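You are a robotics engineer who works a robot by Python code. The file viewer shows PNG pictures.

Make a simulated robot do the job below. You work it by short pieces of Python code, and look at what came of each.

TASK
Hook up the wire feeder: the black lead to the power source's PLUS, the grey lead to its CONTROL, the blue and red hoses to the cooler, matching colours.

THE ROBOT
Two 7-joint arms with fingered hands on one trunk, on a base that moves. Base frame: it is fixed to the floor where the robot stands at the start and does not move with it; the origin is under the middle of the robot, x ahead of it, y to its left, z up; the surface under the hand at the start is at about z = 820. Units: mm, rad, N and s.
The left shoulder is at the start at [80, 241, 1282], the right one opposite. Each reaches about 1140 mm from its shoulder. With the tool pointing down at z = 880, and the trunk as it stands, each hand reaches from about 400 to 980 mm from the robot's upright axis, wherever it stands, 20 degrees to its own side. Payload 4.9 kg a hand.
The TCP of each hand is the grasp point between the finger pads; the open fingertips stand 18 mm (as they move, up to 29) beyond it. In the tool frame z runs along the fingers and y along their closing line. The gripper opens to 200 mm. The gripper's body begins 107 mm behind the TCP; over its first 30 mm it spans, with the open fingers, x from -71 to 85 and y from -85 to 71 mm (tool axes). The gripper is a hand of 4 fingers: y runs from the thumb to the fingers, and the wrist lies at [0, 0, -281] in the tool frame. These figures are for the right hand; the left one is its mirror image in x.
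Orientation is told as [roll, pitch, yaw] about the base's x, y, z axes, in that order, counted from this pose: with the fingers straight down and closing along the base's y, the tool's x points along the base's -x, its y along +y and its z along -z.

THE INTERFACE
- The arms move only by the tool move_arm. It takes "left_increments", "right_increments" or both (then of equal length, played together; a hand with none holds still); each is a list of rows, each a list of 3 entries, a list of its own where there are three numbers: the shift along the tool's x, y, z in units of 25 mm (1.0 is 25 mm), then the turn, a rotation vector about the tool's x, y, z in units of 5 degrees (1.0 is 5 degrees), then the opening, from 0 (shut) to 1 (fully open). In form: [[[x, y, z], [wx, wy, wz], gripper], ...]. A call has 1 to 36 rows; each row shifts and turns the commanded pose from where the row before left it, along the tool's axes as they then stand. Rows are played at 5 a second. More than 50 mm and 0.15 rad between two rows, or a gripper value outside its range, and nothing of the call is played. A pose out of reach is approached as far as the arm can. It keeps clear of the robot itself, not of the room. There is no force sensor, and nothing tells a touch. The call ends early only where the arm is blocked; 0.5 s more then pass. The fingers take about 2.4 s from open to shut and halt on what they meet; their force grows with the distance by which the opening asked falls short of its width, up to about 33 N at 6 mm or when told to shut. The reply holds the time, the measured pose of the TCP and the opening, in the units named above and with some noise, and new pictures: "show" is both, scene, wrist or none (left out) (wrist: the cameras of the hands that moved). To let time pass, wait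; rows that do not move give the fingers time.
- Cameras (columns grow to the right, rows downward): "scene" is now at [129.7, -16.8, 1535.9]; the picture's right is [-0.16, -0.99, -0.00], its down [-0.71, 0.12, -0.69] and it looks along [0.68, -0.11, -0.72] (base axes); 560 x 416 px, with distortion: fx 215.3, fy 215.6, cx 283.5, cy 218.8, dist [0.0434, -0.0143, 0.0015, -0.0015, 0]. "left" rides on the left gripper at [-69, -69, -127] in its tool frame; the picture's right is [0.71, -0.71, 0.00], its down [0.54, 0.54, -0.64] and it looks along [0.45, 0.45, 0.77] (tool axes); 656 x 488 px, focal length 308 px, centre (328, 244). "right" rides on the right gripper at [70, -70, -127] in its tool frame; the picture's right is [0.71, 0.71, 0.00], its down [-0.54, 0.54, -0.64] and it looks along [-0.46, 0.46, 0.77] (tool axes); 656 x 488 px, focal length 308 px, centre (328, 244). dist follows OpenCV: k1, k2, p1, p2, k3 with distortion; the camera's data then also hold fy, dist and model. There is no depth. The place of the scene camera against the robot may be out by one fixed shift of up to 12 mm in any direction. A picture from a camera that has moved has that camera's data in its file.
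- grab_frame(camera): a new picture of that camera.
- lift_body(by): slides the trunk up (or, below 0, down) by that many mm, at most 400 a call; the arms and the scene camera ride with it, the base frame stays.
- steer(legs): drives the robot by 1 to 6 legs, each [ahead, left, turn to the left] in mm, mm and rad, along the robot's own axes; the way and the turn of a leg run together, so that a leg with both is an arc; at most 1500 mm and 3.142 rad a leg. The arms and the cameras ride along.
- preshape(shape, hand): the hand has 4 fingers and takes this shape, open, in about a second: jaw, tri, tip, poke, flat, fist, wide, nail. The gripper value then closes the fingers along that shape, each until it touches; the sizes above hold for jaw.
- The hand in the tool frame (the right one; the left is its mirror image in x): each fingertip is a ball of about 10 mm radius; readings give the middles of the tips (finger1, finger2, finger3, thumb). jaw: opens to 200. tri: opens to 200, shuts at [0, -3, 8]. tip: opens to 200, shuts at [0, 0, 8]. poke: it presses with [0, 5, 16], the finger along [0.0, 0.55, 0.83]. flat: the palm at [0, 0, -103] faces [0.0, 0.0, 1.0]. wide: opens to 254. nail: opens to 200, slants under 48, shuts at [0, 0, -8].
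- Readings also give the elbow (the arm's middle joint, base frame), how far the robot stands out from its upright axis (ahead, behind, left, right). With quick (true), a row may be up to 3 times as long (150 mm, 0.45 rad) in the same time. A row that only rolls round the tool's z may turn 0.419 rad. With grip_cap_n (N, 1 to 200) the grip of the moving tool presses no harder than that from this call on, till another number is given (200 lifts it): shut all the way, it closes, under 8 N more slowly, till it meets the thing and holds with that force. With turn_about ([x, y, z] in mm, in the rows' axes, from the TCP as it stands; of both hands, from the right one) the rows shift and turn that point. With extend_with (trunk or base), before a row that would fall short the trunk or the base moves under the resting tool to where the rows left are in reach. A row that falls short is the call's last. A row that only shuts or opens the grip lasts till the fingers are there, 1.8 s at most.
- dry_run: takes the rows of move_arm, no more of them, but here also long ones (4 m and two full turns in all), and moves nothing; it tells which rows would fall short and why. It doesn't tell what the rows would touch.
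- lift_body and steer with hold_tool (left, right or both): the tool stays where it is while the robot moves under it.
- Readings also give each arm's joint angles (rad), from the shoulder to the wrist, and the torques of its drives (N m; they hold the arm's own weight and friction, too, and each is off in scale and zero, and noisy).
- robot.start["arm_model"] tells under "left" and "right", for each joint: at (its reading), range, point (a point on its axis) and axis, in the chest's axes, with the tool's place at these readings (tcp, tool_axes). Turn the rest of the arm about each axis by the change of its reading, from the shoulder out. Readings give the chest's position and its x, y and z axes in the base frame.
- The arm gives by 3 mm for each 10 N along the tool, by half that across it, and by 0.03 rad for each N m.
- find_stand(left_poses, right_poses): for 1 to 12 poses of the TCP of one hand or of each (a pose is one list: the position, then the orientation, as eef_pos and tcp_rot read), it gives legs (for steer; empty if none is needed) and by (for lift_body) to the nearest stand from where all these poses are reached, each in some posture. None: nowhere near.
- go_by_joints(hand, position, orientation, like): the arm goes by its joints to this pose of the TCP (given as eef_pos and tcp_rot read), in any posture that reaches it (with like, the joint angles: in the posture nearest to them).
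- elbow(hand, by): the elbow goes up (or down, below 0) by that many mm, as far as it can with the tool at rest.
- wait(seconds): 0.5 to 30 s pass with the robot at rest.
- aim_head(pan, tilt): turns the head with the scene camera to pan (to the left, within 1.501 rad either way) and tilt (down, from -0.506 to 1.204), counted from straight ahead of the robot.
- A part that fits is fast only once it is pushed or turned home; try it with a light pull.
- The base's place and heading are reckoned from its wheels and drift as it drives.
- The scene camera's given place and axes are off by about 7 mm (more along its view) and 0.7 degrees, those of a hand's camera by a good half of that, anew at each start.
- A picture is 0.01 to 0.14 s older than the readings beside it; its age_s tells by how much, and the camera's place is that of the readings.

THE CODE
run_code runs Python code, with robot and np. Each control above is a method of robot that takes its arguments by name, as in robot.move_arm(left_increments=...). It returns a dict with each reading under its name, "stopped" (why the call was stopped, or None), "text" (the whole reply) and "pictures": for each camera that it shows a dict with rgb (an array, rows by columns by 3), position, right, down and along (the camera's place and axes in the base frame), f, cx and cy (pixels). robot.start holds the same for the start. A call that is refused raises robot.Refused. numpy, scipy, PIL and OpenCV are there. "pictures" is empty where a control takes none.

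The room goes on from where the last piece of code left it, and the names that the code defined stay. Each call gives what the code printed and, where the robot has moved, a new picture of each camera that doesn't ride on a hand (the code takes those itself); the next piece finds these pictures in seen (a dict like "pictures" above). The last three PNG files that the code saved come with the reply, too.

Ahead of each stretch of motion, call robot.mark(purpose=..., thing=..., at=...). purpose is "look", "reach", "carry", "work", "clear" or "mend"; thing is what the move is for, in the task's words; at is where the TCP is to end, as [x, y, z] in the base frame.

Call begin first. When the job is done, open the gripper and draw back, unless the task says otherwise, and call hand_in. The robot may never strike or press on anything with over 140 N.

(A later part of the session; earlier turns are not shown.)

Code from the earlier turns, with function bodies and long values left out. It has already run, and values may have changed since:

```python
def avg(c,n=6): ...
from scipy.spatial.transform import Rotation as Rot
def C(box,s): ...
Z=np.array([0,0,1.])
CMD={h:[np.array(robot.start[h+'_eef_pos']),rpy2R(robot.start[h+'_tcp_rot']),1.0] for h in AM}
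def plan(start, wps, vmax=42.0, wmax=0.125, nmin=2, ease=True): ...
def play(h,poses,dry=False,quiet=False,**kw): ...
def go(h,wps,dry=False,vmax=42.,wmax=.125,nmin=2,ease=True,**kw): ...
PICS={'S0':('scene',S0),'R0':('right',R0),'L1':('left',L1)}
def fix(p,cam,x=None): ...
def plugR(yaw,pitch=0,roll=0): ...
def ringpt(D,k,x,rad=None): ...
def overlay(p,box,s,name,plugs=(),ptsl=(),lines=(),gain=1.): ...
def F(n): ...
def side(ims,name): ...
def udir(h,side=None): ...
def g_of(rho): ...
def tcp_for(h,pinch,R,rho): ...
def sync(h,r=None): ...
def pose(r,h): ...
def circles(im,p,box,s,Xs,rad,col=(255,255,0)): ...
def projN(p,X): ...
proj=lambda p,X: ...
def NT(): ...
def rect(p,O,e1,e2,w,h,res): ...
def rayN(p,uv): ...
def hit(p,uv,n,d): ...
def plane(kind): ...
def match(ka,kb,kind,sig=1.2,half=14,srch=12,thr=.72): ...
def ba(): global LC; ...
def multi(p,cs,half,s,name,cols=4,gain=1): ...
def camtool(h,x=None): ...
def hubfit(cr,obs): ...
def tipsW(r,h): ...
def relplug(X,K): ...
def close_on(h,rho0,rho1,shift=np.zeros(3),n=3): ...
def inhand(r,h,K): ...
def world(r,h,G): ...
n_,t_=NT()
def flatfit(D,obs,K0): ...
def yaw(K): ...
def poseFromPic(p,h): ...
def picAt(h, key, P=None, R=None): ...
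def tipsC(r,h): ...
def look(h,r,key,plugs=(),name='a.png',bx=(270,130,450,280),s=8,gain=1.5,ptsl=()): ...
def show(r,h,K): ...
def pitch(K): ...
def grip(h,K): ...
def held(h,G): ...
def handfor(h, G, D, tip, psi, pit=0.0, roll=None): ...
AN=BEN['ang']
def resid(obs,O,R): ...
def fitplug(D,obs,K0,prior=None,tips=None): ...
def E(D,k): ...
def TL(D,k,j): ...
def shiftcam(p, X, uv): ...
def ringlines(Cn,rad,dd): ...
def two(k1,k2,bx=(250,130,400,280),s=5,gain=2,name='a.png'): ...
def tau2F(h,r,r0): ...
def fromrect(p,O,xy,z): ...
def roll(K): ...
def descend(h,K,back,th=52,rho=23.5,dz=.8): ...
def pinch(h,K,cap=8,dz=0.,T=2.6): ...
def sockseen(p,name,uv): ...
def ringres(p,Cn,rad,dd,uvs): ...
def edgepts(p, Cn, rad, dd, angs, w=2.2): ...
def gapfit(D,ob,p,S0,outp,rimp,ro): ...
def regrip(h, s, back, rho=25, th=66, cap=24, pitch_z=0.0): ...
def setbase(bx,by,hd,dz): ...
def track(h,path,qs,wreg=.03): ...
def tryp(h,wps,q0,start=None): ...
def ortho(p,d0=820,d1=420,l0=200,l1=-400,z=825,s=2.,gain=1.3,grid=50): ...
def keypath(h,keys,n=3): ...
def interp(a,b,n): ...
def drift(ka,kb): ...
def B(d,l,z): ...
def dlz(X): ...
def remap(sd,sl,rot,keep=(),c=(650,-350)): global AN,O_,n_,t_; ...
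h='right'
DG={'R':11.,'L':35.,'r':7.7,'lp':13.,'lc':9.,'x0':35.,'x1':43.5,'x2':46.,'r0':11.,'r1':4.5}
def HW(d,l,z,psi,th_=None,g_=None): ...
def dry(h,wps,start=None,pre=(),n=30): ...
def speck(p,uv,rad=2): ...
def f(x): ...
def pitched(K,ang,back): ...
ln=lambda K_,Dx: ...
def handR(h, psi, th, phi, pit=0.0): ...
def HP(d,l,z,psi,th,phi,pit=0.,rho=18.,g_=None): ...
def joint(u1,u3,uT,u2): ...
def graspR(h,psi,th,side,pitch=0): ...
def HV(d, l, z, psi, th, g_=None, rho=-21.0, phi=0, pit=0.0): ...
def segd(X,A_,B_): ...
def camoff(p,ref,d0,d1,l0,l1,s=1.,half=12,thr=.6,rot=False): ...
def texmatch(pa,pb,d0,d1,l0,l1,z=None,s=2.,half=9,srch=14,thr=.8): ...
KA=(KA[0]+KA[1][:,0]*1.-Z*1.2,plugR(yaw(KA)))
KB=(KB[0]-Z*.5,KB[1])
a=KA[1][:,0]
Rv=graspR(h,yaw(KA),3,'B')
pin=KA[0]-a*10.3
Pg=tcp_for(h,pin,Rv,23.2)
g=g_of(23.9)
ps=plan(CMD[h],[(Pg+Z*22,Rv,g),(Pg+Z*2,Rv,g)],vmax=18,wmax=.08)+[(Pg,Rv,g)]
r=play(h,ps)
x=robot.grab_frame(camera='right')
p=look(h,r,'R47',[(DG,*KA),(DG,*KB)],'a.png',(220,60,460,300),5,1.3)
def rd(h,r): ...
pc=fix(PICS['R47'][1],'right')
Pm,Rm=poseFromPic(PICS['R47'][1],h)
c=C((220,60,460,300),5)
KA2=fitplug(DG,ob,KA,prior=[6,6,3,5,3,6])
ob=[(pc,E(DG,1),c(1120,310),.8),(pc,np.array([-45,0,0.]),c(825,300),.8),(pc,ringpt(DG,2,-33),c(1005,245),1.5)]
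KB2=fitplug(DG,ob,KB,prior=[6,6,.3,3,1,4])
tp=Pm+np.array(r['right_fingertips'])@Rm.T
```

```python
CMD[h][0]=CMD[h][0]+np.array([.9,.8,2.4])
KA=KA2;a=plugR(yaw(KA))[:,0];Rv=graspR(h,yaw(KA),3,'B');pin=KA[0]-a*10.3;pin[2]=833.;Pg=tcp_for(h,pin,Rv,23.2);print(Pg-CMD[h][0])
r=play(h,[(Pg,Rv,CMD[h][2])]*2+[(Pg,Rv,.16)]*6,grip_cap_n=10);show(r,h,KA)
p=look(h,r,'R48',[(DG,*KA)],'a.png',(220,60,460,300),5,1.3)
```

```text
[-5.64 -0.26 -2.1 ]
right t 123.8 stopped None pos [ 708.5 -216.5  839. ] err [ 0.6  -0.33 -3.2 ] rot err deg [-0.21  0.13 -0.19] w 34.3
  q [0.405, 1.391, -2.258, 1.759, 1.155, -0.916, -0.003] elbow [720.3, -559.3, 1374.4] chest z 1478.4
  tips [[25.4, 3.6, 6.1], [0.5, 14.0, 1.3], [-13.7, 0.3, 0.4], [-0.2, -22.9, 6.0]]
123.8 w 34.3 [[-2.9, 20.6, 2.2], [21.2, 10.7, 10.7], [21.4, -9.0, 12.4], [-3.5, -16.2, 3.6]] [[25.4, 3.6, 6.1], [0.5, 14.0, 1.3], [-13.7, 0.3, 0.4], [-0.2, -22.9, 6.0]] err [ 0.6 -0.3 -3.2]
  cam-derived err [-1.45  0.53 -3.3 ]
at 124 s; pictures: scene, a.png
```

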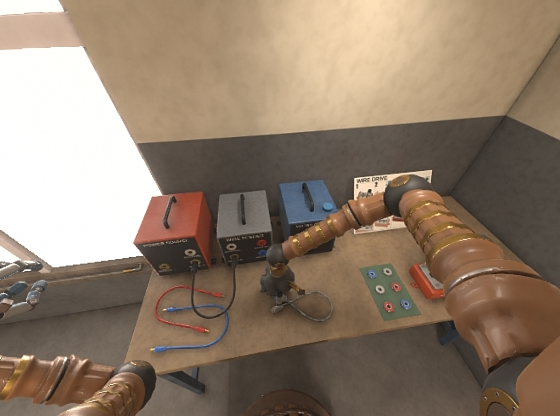

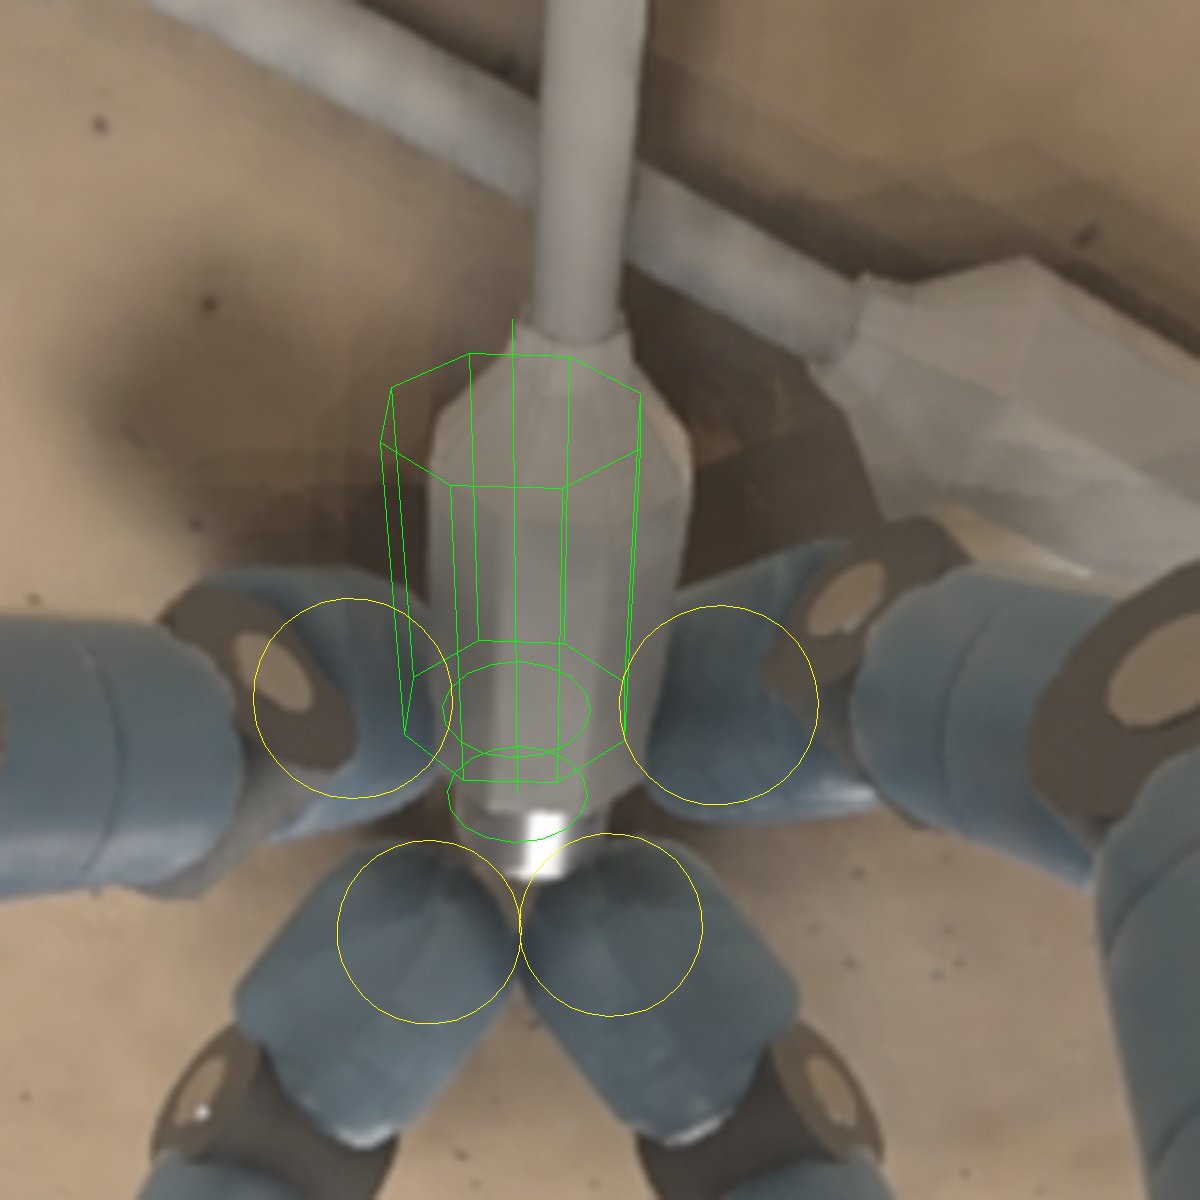

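```python
CMD[h][0]=CMD[h][0]+np.array([-.6,0,-3.]);P0=CMD[h][0].copy()
R1=graspR(h,yaw(KA)-6,3,'B');P1=P0+a*62+Z*1.5
robot.mark(purpose='mend',thing='grey lead',at=P1.round().tolist())
ps=plan(CMD[h],[(P0+a*20+Z*4,Rv,.16),(P1,R1,.16)],vmax=16)+[(P1,R1,g_of(25))]*4
r=play(h,ps)
robot.grab_frame(camera='right')
```

```text
right t 127.1 stopped None pos [ 741.3 -164.2  840.4] err [ 1.3 -0.7 -0.3] rot err deg [-0.39 -0.16  0.07] w 50.8
  q [0.316, 1.356, -2.18, 1.606, 1.236, -0.955, 0.002] elbow [720.1, -519.1, 1362.7] chest z 1478.5
  tips [[35.3, 0.1, 7.9], [0.1, 34.4, 7.7], [-34.0, -0.3, 7.7], [0.3, -34.8, 7.9]]
at 127 s; pictures: scene
```

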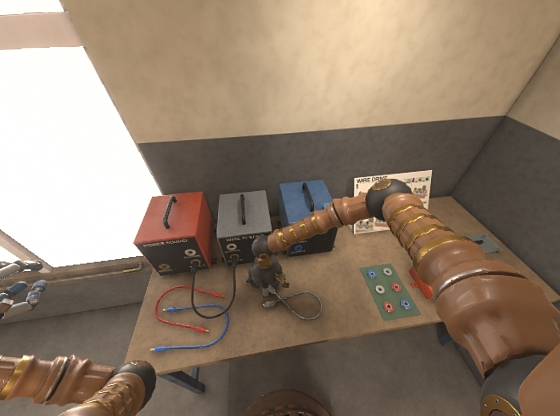

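```python
KA=(KA[0]+a*66,plugR(yaw(KA)-4,-2))
p=look(h,r,'R49',[(DG,*KA)],'a.png',(200,0,460,300),4,1.3)
print(camoff(p,F('R39'),800,430,-170,-580))
PICS['S49']=('scene',avg('scene',6));ortho(F('S49'),740,480,-280,-640,830,s=3,gain=1.1,grid=20).save('b.png')
```

```text
cam-derived err [-0.34 -0.32 -0.21]
27 camera offset d,l,z [0.23 1.72 1.09] rot [-0.43 -0.13  0.14] sd [0.52 0.65 0.33] rms 1.36
[0.23 1.72 1.09]
at 127 s; pictures: a.png, b.png
```

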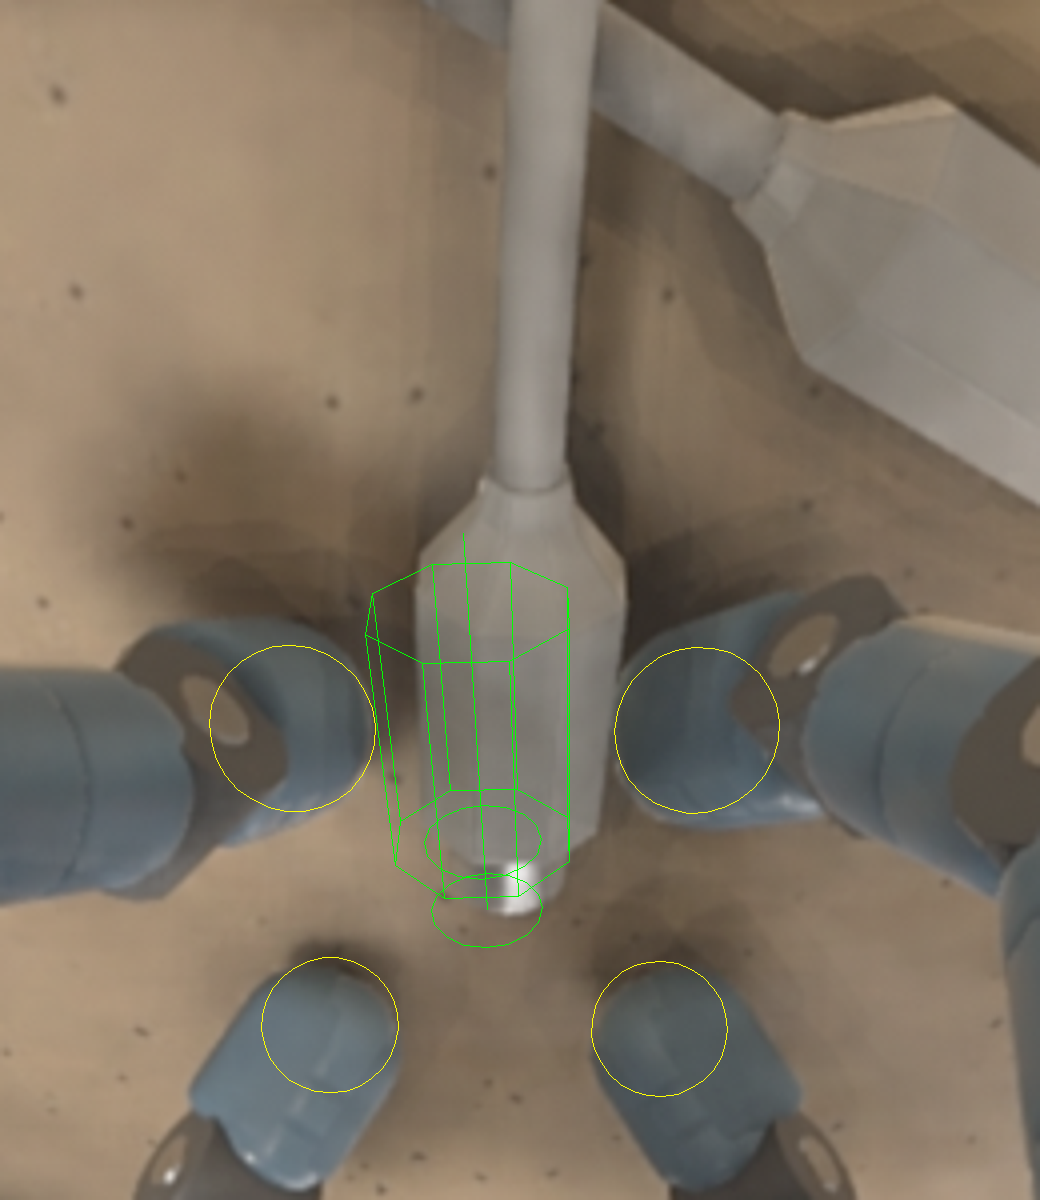

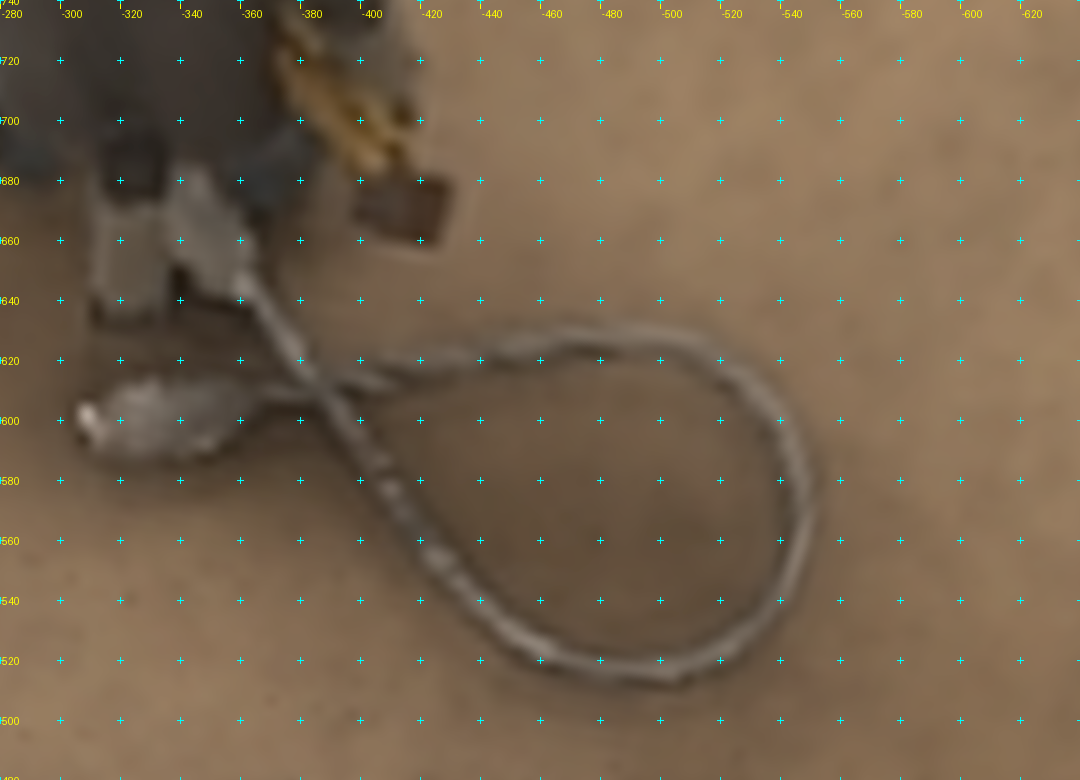

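```python
c=C((200,0,460,300),4)
ob=[(p,E(DG,1),c(626,620)),(p,E(DG,1),c(600,815)),(p,E(DG,6),c(415,620)),(p,E(DG,6),c(420,780),.8),(p,ringpt(DG,2,-33),c(624,568),.8),(p,ringpt(DG,5,-33),c(421,553),.8),(p,ringpt(DG,1,0),c(597,830),.8),(p,np.array([0,0,11.2]),c(503,860),.8),(p,np.array([-45,0,4.]),c(528,490),.8)]
KA=fitplug(DG,ob,KA,prior=[8,8,2,5,3,8]);print(dlz(KA[0]))
KB0=(B(601,-322,832.2),plugR(AN+100))
ob=[(p,E(DG,2),c(1030,160),.8),(p,np.array([-45,0,0.]),c(758,158),.8),(p,ringpt(DG,2,-33),c(938,95),1.5),(p,ringpt(DG,6,-33),c(803,362),1.5),(p,E(DG,6),c(1030,500),.8)]
KB=fitplug(DG,ob,KB0,prior=[10,10,1,5,2,8]);print(dlz(KB[0]))
print('gB in gA',[relplug(KB[0]+KB[1][:,0]*x,KA).round(1) for x in (0,-33,-45,-70)]);show(r,h,KA)
overlay(p,(200,0,460,300),4,'a.png',[(DG,*KA),(DG,*KB)],lines=ln(KA,DG)+ln(KB,DG),gain=1.3,ptsl=[KA[0]+KA[1]@[x,0,0] for x in (-60,-80,-100)])
```

```text
fit d [-4.69  3.7  -1.51  1.89  5.23 -4.36] sd [0.56 0.21 0.74 1.29 1.06 0.35] res [ 0.9  0.7 -0.9  0.1  0.  -2.2  0.7 -1.2 -0.2  1.3  1.1  1.8 -0.2  1.1] yaw,pitch 49.9 -7.3
[ 675.41 -335.15  830.75]
fit d [ 4.12  3.12  0.09 -0.09 -0.28  1.77] sd [0.44 0.29 0.95 2.26 1.81 0.54] res [ 0.   0.4  0.3 -0.5 -0.6 -0.2 -0.2  0.1] yaw,pitch 114.9 0.3
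[ 597.21 -318.49  832.29]
gB in gA [array([-52.5,  60. ,  -6.8]), array([-66.3,  30. ,  -7.9]), array([-71.3,  19.1,  -8.3]), array([-81.7,  -3.6,  -9.2])]
127.1 w 50.8 [[-12.4, 22.3, -1.4], [35.9, 23.9, 7.5], [37.4, -24.7, 9.0], [-10.4, -27.0, 0.2]] [[35.3, 0.1, 7.9], [0.1, 34.4, 7.7], [-34.0, -0.3, 7.7], [0.3, -34.8, 7.9]] err [ 1.3 -0.7 -0.3]
at 127 s; pictures: a.png
```

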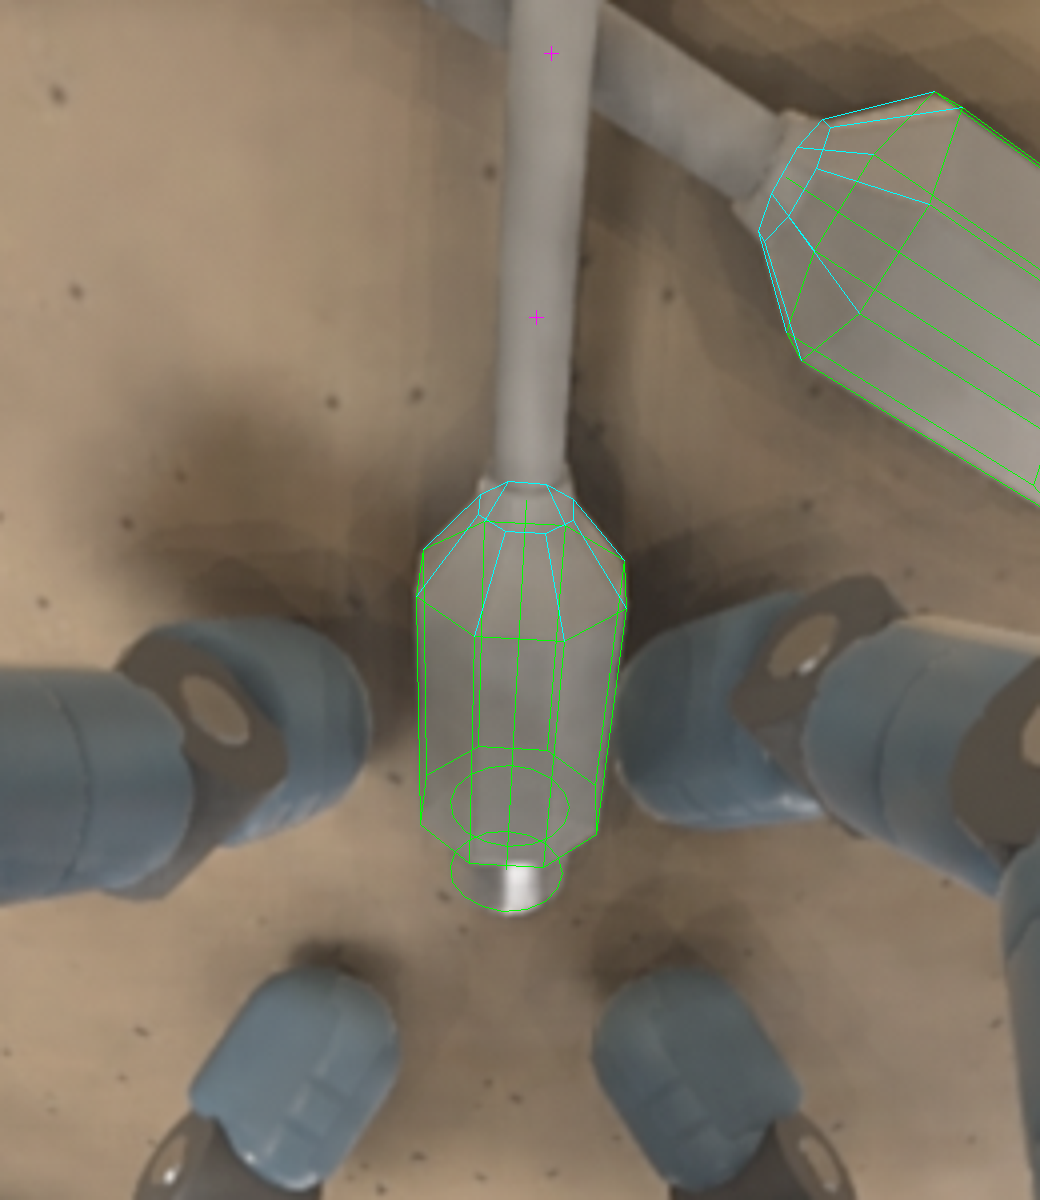

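```python
def Vpose(h,K,xf,rho,th,zr):
    # front tips (open at rho) at xf along the plug, rear tips at height zr
    R_=graspR(h,yaw(K),th,'B');a=plugR(yaw(K))[:,0];f=K[0]+a*xf;f[2]=zr+2*rho*np.sin(np.radians(th));return tcp_for(h,f,R_,-rho),R_,g_of(rho+.5)
Pv,Rv,g=Vpose(h,KA,-22,24.5,7,832.0);P0=CMD[h][0];print(relplug(Pv,KA),relplug(P0,KA))
a=plugR(yaw(KA))[:,0];Pm_=Pv+a*50;Pm_[2]=P0[2]+.5
robot.mark(purpose='reach',thing='grey lead',at=Pv.round().tolist())
r=go(h,[(Pm_,graspR(h,yaw(KA),4,'B'),g),(Pv,Rv,g)],vmax=14)
```

```text
[-48.46   0.16   6.07] [11.61 -1.34 11.56]
right t 128.8 stopped None pos [ 700.6 -207.6  842.3] err [ 0.71  0.91 -0.63] rot err deg [-0.38  0.04  0.01] w 50.3
  q [0.431, 1.372, -2.251, 1.819, 1.021, -0.925, 0.23] elbow [721.1, -568.6, 1365.2] chest z 1477.9
  tips [[35.3, 0.1, 7.9], [-0.2, 35.4, 8.0], [-34.6, -0.9, 8.2], [0.3, -34.8, 7.9]]
at 129 s; pictures: scene
```

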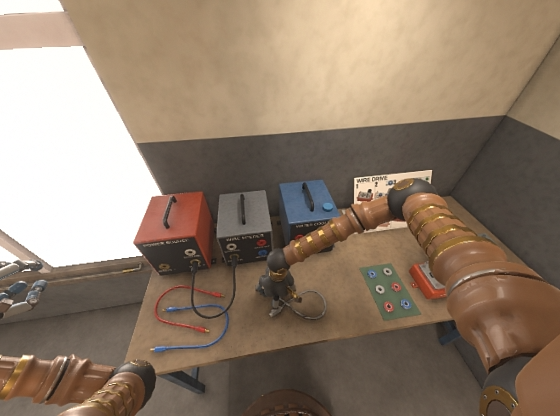

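```python
p=look(h,r,'R50',[(DG,*KA)],'a.png',(220,100,440,330),5,1.3);show(r,h,KA)
```

```text
cam-derived err [ 0.38  1.39 -0.4 ]
128.8 w 50.3 [[-70.6, 24.8, -8.4], [-22.1, 25.0, 3.9], [-23.3, -25.0, 4.7], [-70.6, -24.6, -7.0]] [[35.3, 0.1, 7.9], [-0.2, 35.4, 8.0], [-34.6, -0.9, 8.2], [0.3, -34.8, 7.9]] err [ 0.7  0.9 -0.6]
at 129 s; pictures: a.png
```

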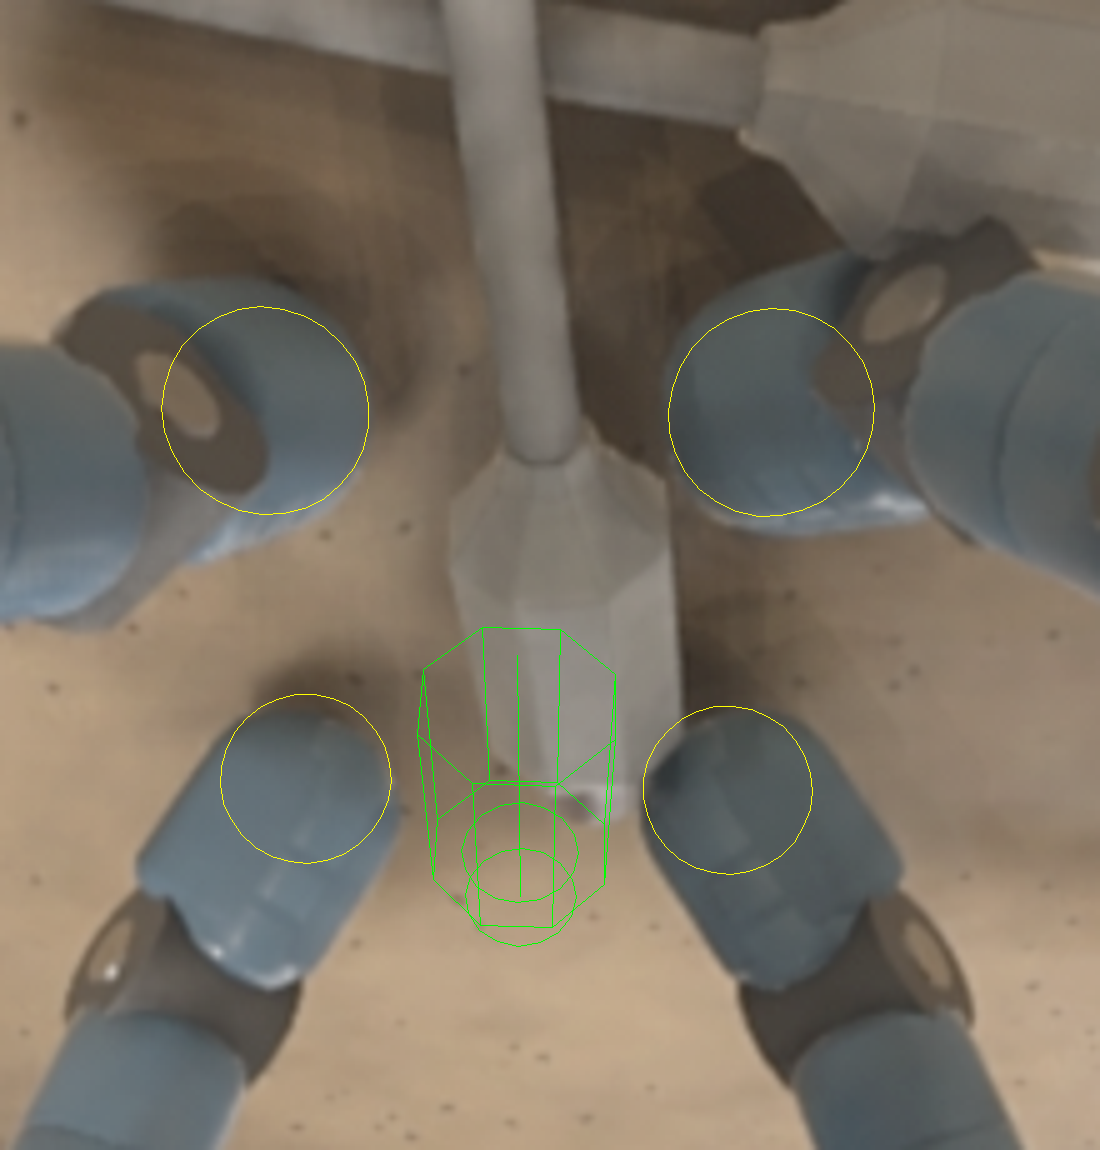

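```python
c=C((220,100,440,330),5)
K0=(KA[0]-a*22,plugR(yaw(KA)+8,-7))
ob=[(p,E(DG,1),c(672,560)),(p,E(DG,1),c(683,700)),(p,E(DG,6),c(453,575)),(p,E(DG,6),c(480,720),.8),(p,ringpt(DG,2,-33),c(667,485),.8),(p,ringpt(DG,5,-33),c(452,505),.8),(p,ringpt(DG,0,-33),c(610,598),.8),(p,ringpt(DG,7,-33),c(520,605),.8),(p,np.array([0,0,11.2]),c(585,788),.8),(p,np.array([-45,0,4.]),c(540,462),.8)]
KA=fitplug(DG,ob,K0,prior=[10,8,2,8,4,8]);print(dlz(KA[0]),roll(KA));show(r,h,KA)
overlay(p,(220,100,440,330),5,'a.png',[(DG,*KA)],lines=ln(KA,DG),gain=1.3,ptsl=[KA[0]+KA[1]@[x,0,0] for x in (-60,-80,-100)])
```

```text
fit d [-3.05  8.7  -0.34 -0.52 -1.37 -1.39] sd [1.04 0.26 0.83 1.13 0.98 0.47] res [ 0.1  1.1  0.  -1.5 -0.6 -1.1  0.  -1.1 -0.3  0.3 -1.2  0.6  1.4  1.3  1.8  0.3] yaw,pitch 56.5 -5.6
[ 649.48 -344.28  830.78] -0.6690813936751194
128.8 w 50.3 [[-42.5, 21.9, -2.6], [6.1, 15.9, 8.1], [-0.9, -33.6, 6.5], [-48.1, -27.2, -3.8]] [[35.3, 0.1, 7.9], [-0.2, 35.4, 8.0], [-34.6, -0.9, 8.2], [0.3, -34.8, 7.9]] err [ 0.7  0.9 -0.6]
at 129 s; pictures: a.png
```

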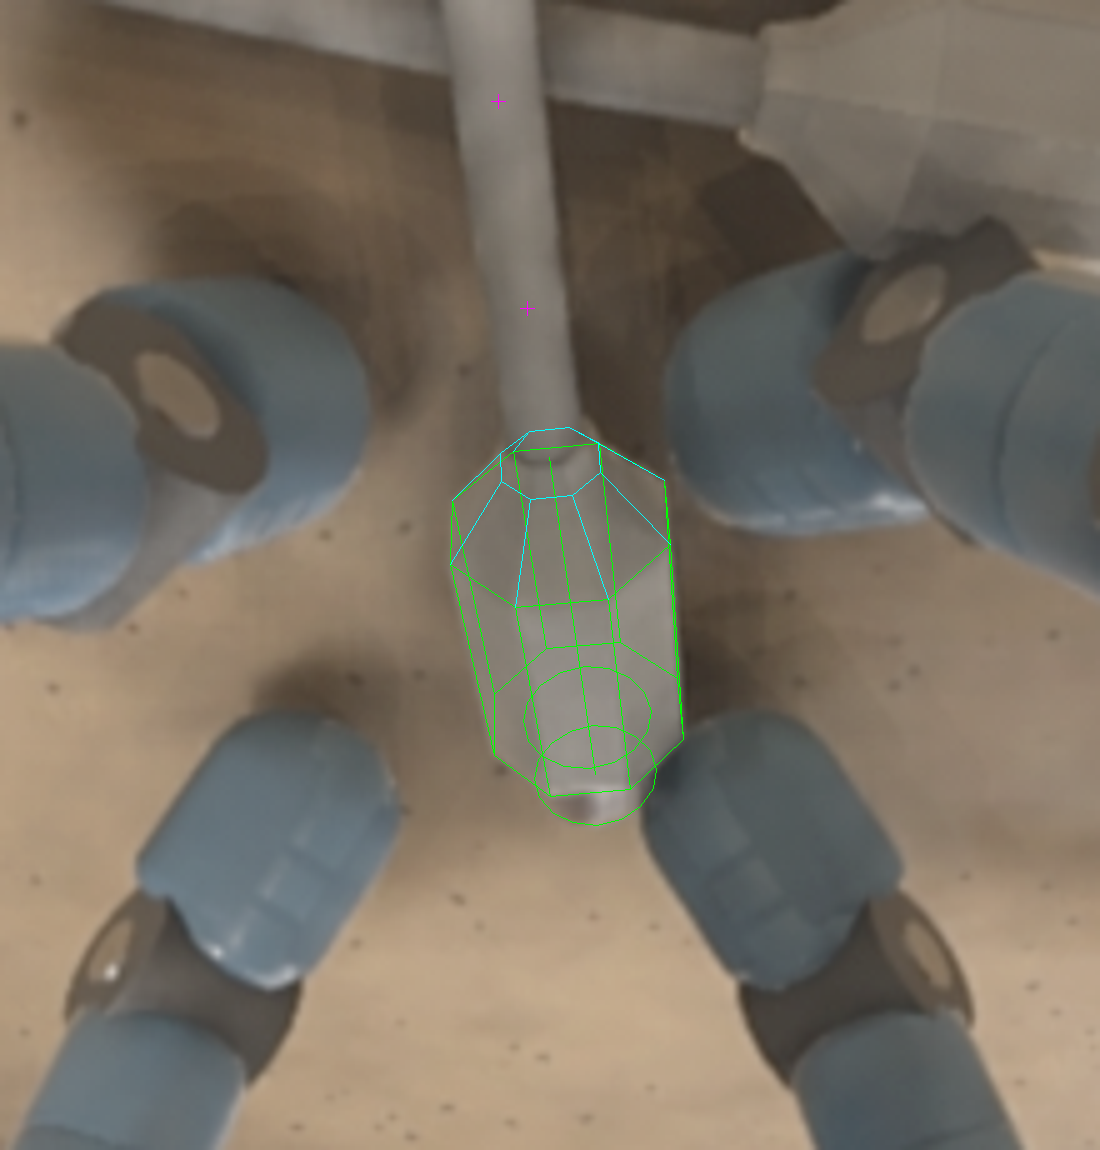

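```python
a=plugR(yaw(KA))[:,0];Rv=graspR(h,yaw(KA),0,'B');pin=KA[0]-a*28;pin[2]=832.6;Pg=tcp_for(h,pin,Rv,24.5);print(Pg-CMD[h][0])
robot.mark(purpose='mend',thing='grey lead',at=(Pg+a*55).round().tolist())
r=play(h,plan(CMD[h],[(Pg,Rv,CMD[h][2])],vmax=14,wmax=.09)+[(Pg,Rv,.16)]*6,grip_cap_n=10);show(r,h,KA)
R1=graspR(h,yaw(KA)-10,0,'B');a1=plugR(yaw(KA)-8)[:,0];P1=Pg+a1*58
r=go(h,[(Pg+Z*26+a*3,Rv,.16),(P1+Z*28,R1,.16)],vmax=22);show(r,h,KA)
```

```text
[ 5.37 18.45 -2.33]
right t 132.1 stopped None pos [ 705.  -189.5  839.7] err [-0.26  0.56 -0.9 ] rot err deg [-0.22 -0.05  0.03] w 34.7
  q [0.325, 1.382, -2.229, 1.691, 1.246, -0.962, -0.01] elbow [723.4, -523.5, 1369.1] chest z 1477.8
  tips [[24.8, 1.6, 7.0], [0.9, 21.3, 5.0], [-19.4, -1.2, 5.0], [0.3, -24.5, 6.7]]
132.1 w 34.7 [[-20.1, 18.7, 1.1], [10.4, 15.6, 6.0], [8.9, -14.6, 5.5], [-21.2, -17.1, 0.8]] [[24.8, 1.6, 7.0], [0.9, 21.3, 5.0], [-19.4, -1.2, 5.0], [0.3, -24.5, 6.7]] err [-0.3  0.6 -0.9]
right t 133.7 stopped None pos [ 745.5 -147.2  866.9] err [ 1.79 -0.57 -1.7 ] rot err deg [ 0.06 -0.23  0.24] w 35.1
  q [0.269, 1.391, -2.142, 1.573, 1.349, -1.011, 0.051] elbow [723.9, -497.7, 1377.5] chest z 1478.2
  tips [[25.2, 0.9, 6.6], [0.9, 21.3, 5.0], [-18.5, -1.9, 3.7], [0.3, -24.5, 6.7]]
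133.7 w 35.1 [[37.0, 12.7, 35.2], [67.3, 4.4, 39.7], [59.3, -24.8, 39.8], [30.5, -22.3, 34.0]] [[25.2, 0.9, 6.6], [0.9, 21.3, 5.0], [-18.5, -1.9, 3.7], [0.3, -24.5, 6.7]] err [ 1.8 -0.6 -1.7]
at 134 s; pictures: scene
```

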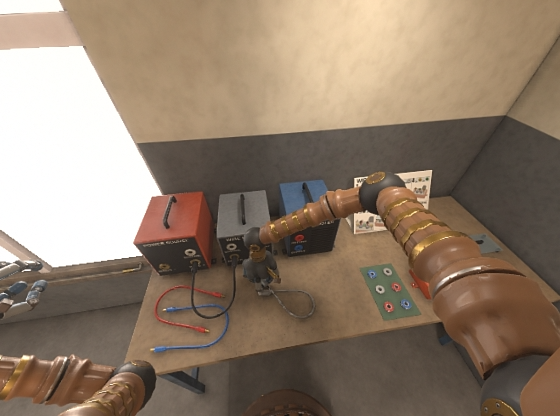

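```python
p=look(h,r,'R51',[],'a.png',(160,0,500,330),3.5,1.3)
PICS['S51']=('scene',avg('scene',6));ortho(F('S51'),780,480,-260,-640,830,s=3,gain=1.1,grid=20).save('b.png')
```

```text
cam-derived err [-0.55  0.48 -1.9 ]
at 134 s; pictures: a.png, b.png
```

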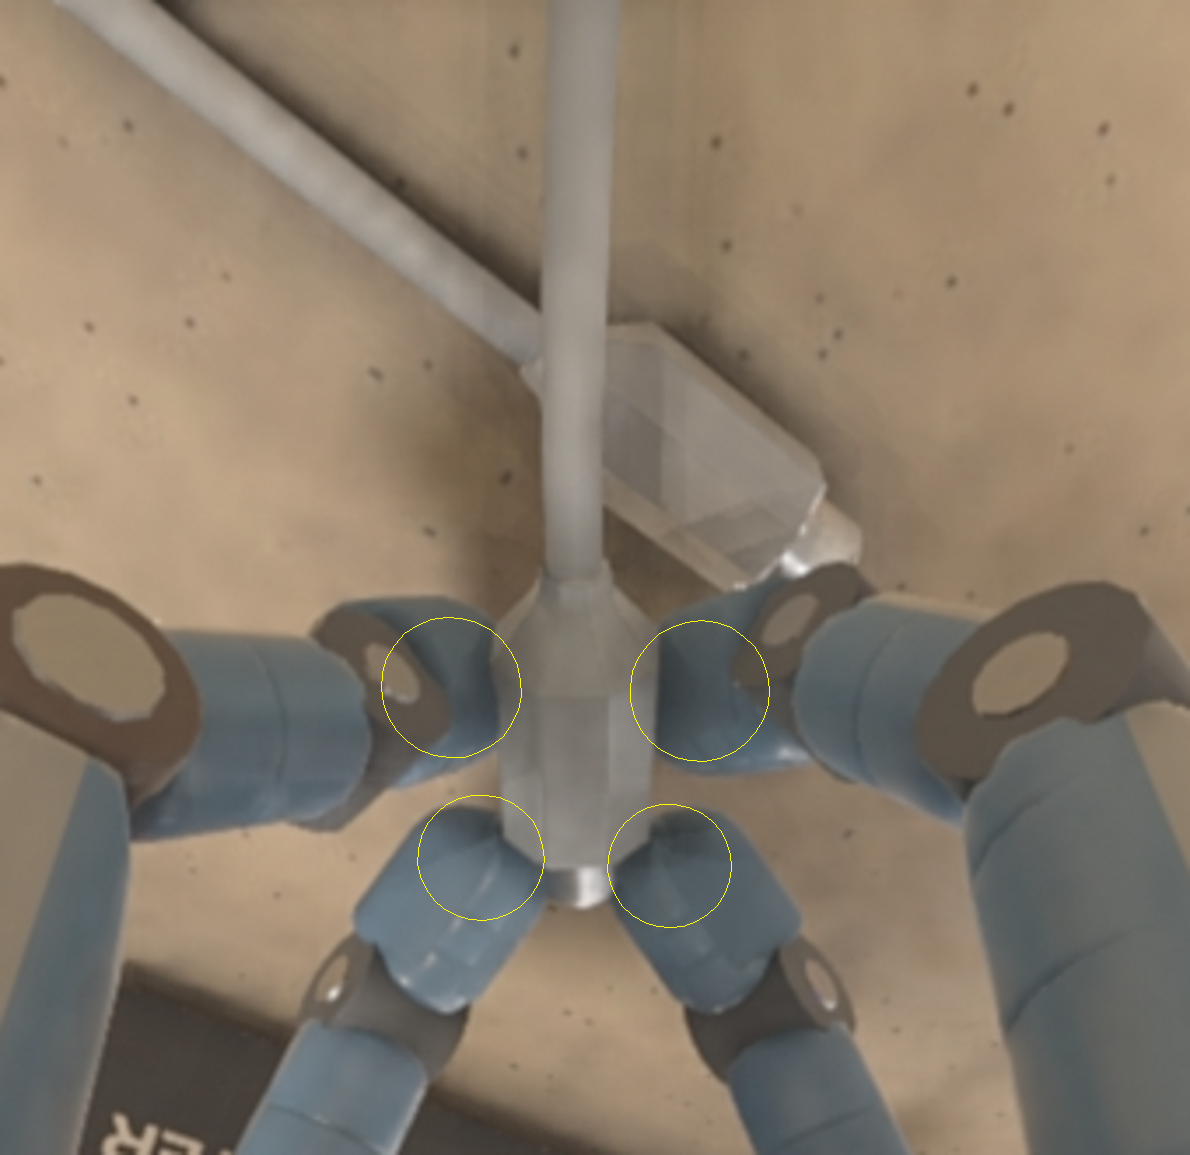

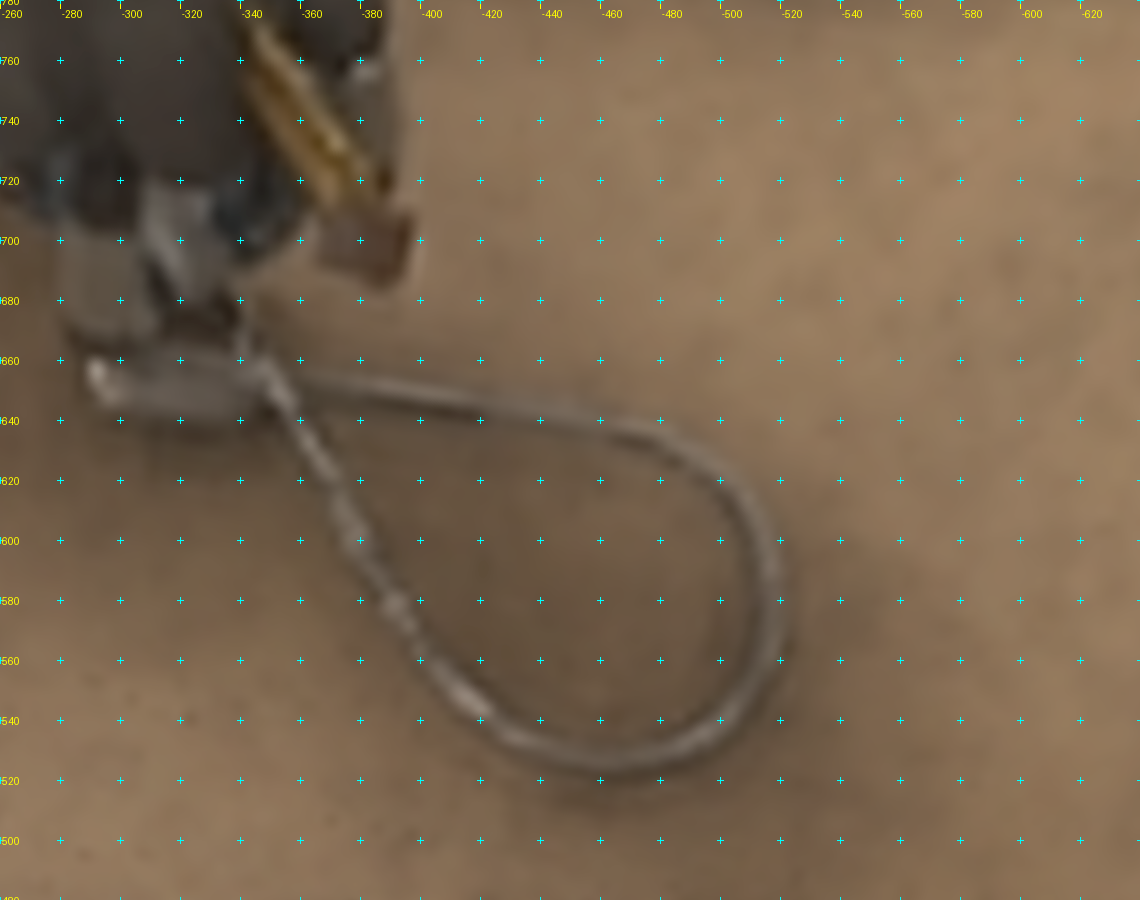

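```python
zt=CMD[h][0][2];R2=graspR(h,AN+70,0,'B');P2=B(592,-268,zt)
robot.mark(purpose='mend',thing='grey lead',at=(P2-Z*28).round().tolist())
r=go(h,[(B(645,-285,zt+4),graspR(h,AN+50,0,'B'),.16),(P2-Z*8,R2,.16)],vmax=30)
```

```text
right t 135.9 stopped None pos [ 635.  -125.7  857.8] err [ 1.12  0.23 -2.8 ] rot err deg [-0.07  0.09  0.25] w 35.5
  q [0.164, 1.41, -2.224, 1.745, 1.246, -0.972, -0.276] elbow [722.1, -451.2, 1384.5] chest z 1481.0
  tips [[25.2, 0.9, 6.6], [0.9, 21.3, 5.0], [-18.5, -1.9, 3.7], [0.3, -24.5, 6.7]]
at 136 s; pictures: scene
```

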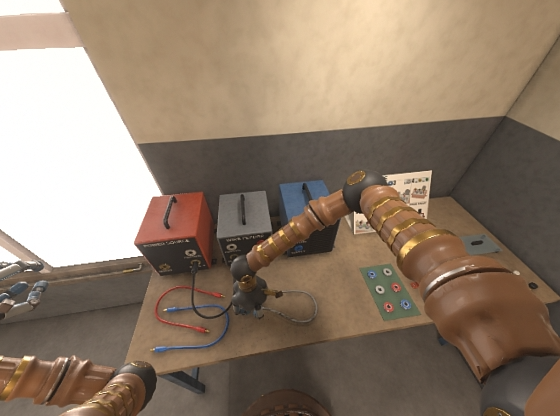

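```python
p=look(h,r,'R52',[],'a.png',(0,0,656,400),1.8,1.3)
PICS['S52']=('scene',avg('scene',6));ortho(F('S52'),780,440,-160,-600,830,s=2.6,gain=1.1,grid=20).save('b.png')
```

```text
cam-derived err [-0.48 -1.06 -0.75]
at 136 s; pictures: a.png, b.png
```

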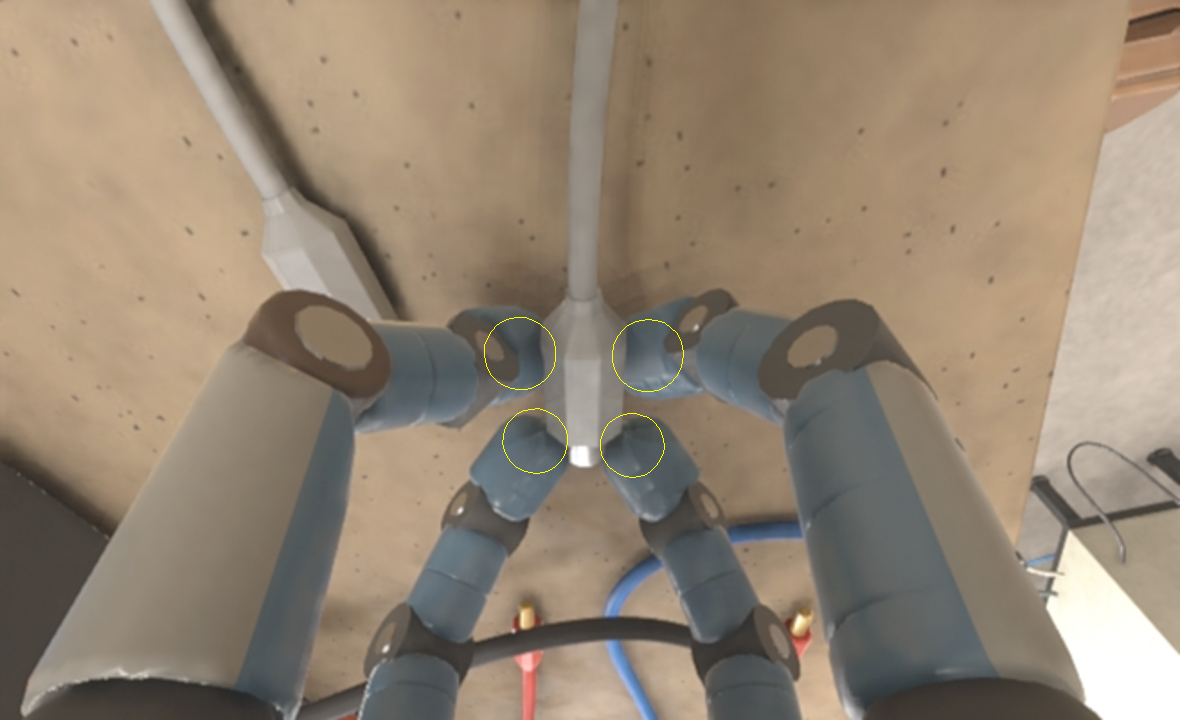

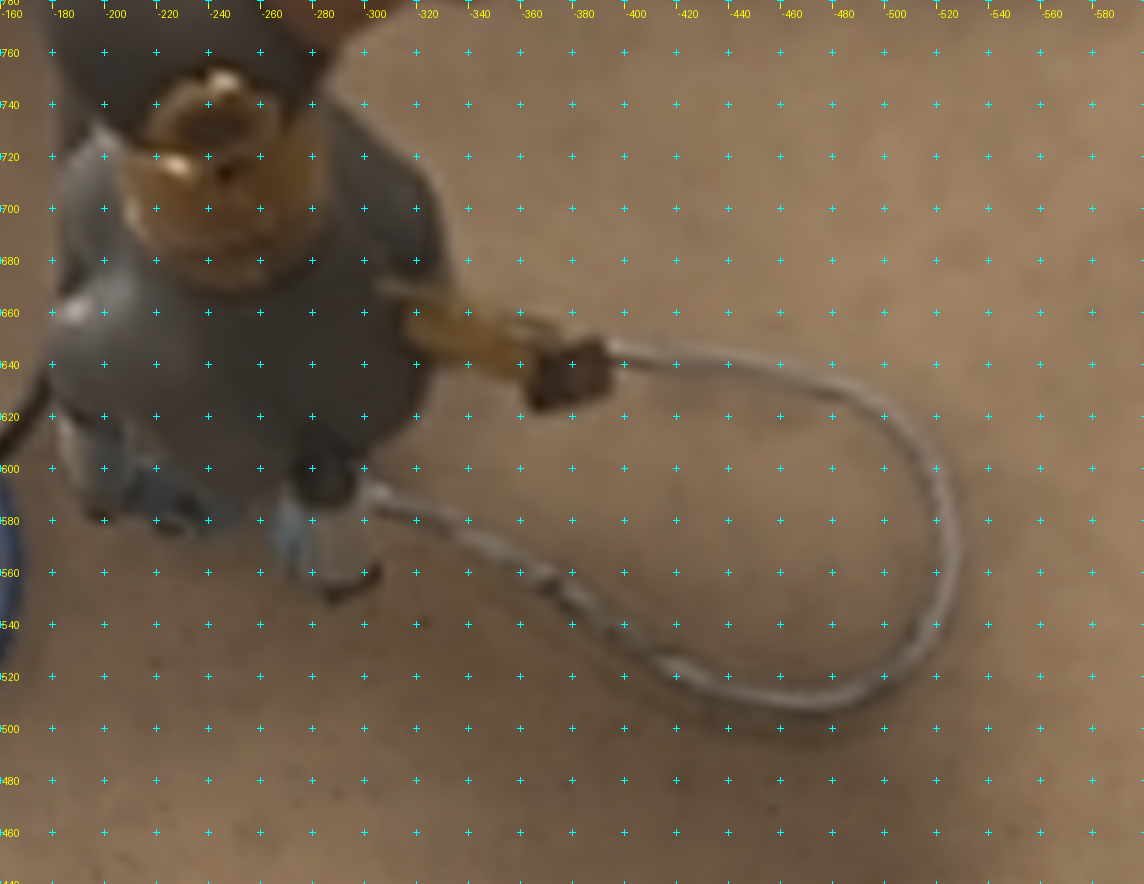

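```python
R2=graspR(h,AN+68,0,'B');P2=B(568,-268,839.8)
ps=plan(CMD[h],[(P2+Z*7+n_*4,R2,.16),(P2,R2,.16)],vmax=14)+[(P2,R2,g_of(26))]*4
r=play(h,ps)
```

```text
right t 138.7 stopped None pos [ 611.8 -131.4  839.4] err [ 1.29 -0.01 -0.4 ] rot err deg [-0.14  0.18  0.3 ] w 53.9
  q [0.159, 1.368, -2.239, 1.756, 1.189, -0.976, -0.194] elbow [719.2, -454.2, 1364.1] chest z 1481.0
  tips [[36.3, 0.3, 8.7], [0.3, 35.7, 8.3], [-36.8, 0.0, 8.6], [-0.3, -36.5, 8.7]]
at 139 s; pictures: scene
```

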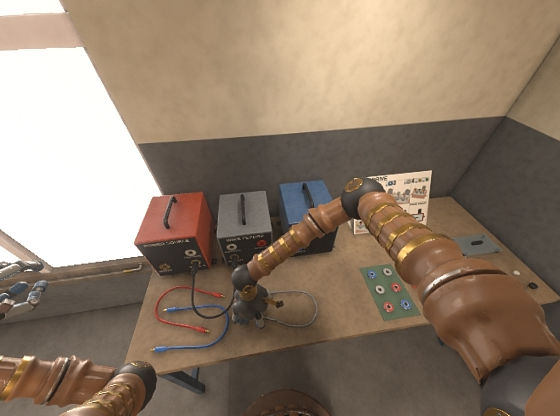

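```python
KA=(B(569,-266,832.2),plugR(AN+68))
p=look(h,r,'R53',[(DG,*KA)],'a.png',(200,0,460,300),4,1.3)
print(camoff(p,F('R39'),800,430,-170,-580))
```

```text
cam-derived err [ 2.29 -0.04  0.18]
16 camera offset d,l,z [ 1.6   0.91 -0.34] rot [-0.12 -0.03  0.18] sd [0.45 0.5  0.43] rms 2.37
[ 1.6   0.91 -0.34]
at 139 s; pictures: a.png
```

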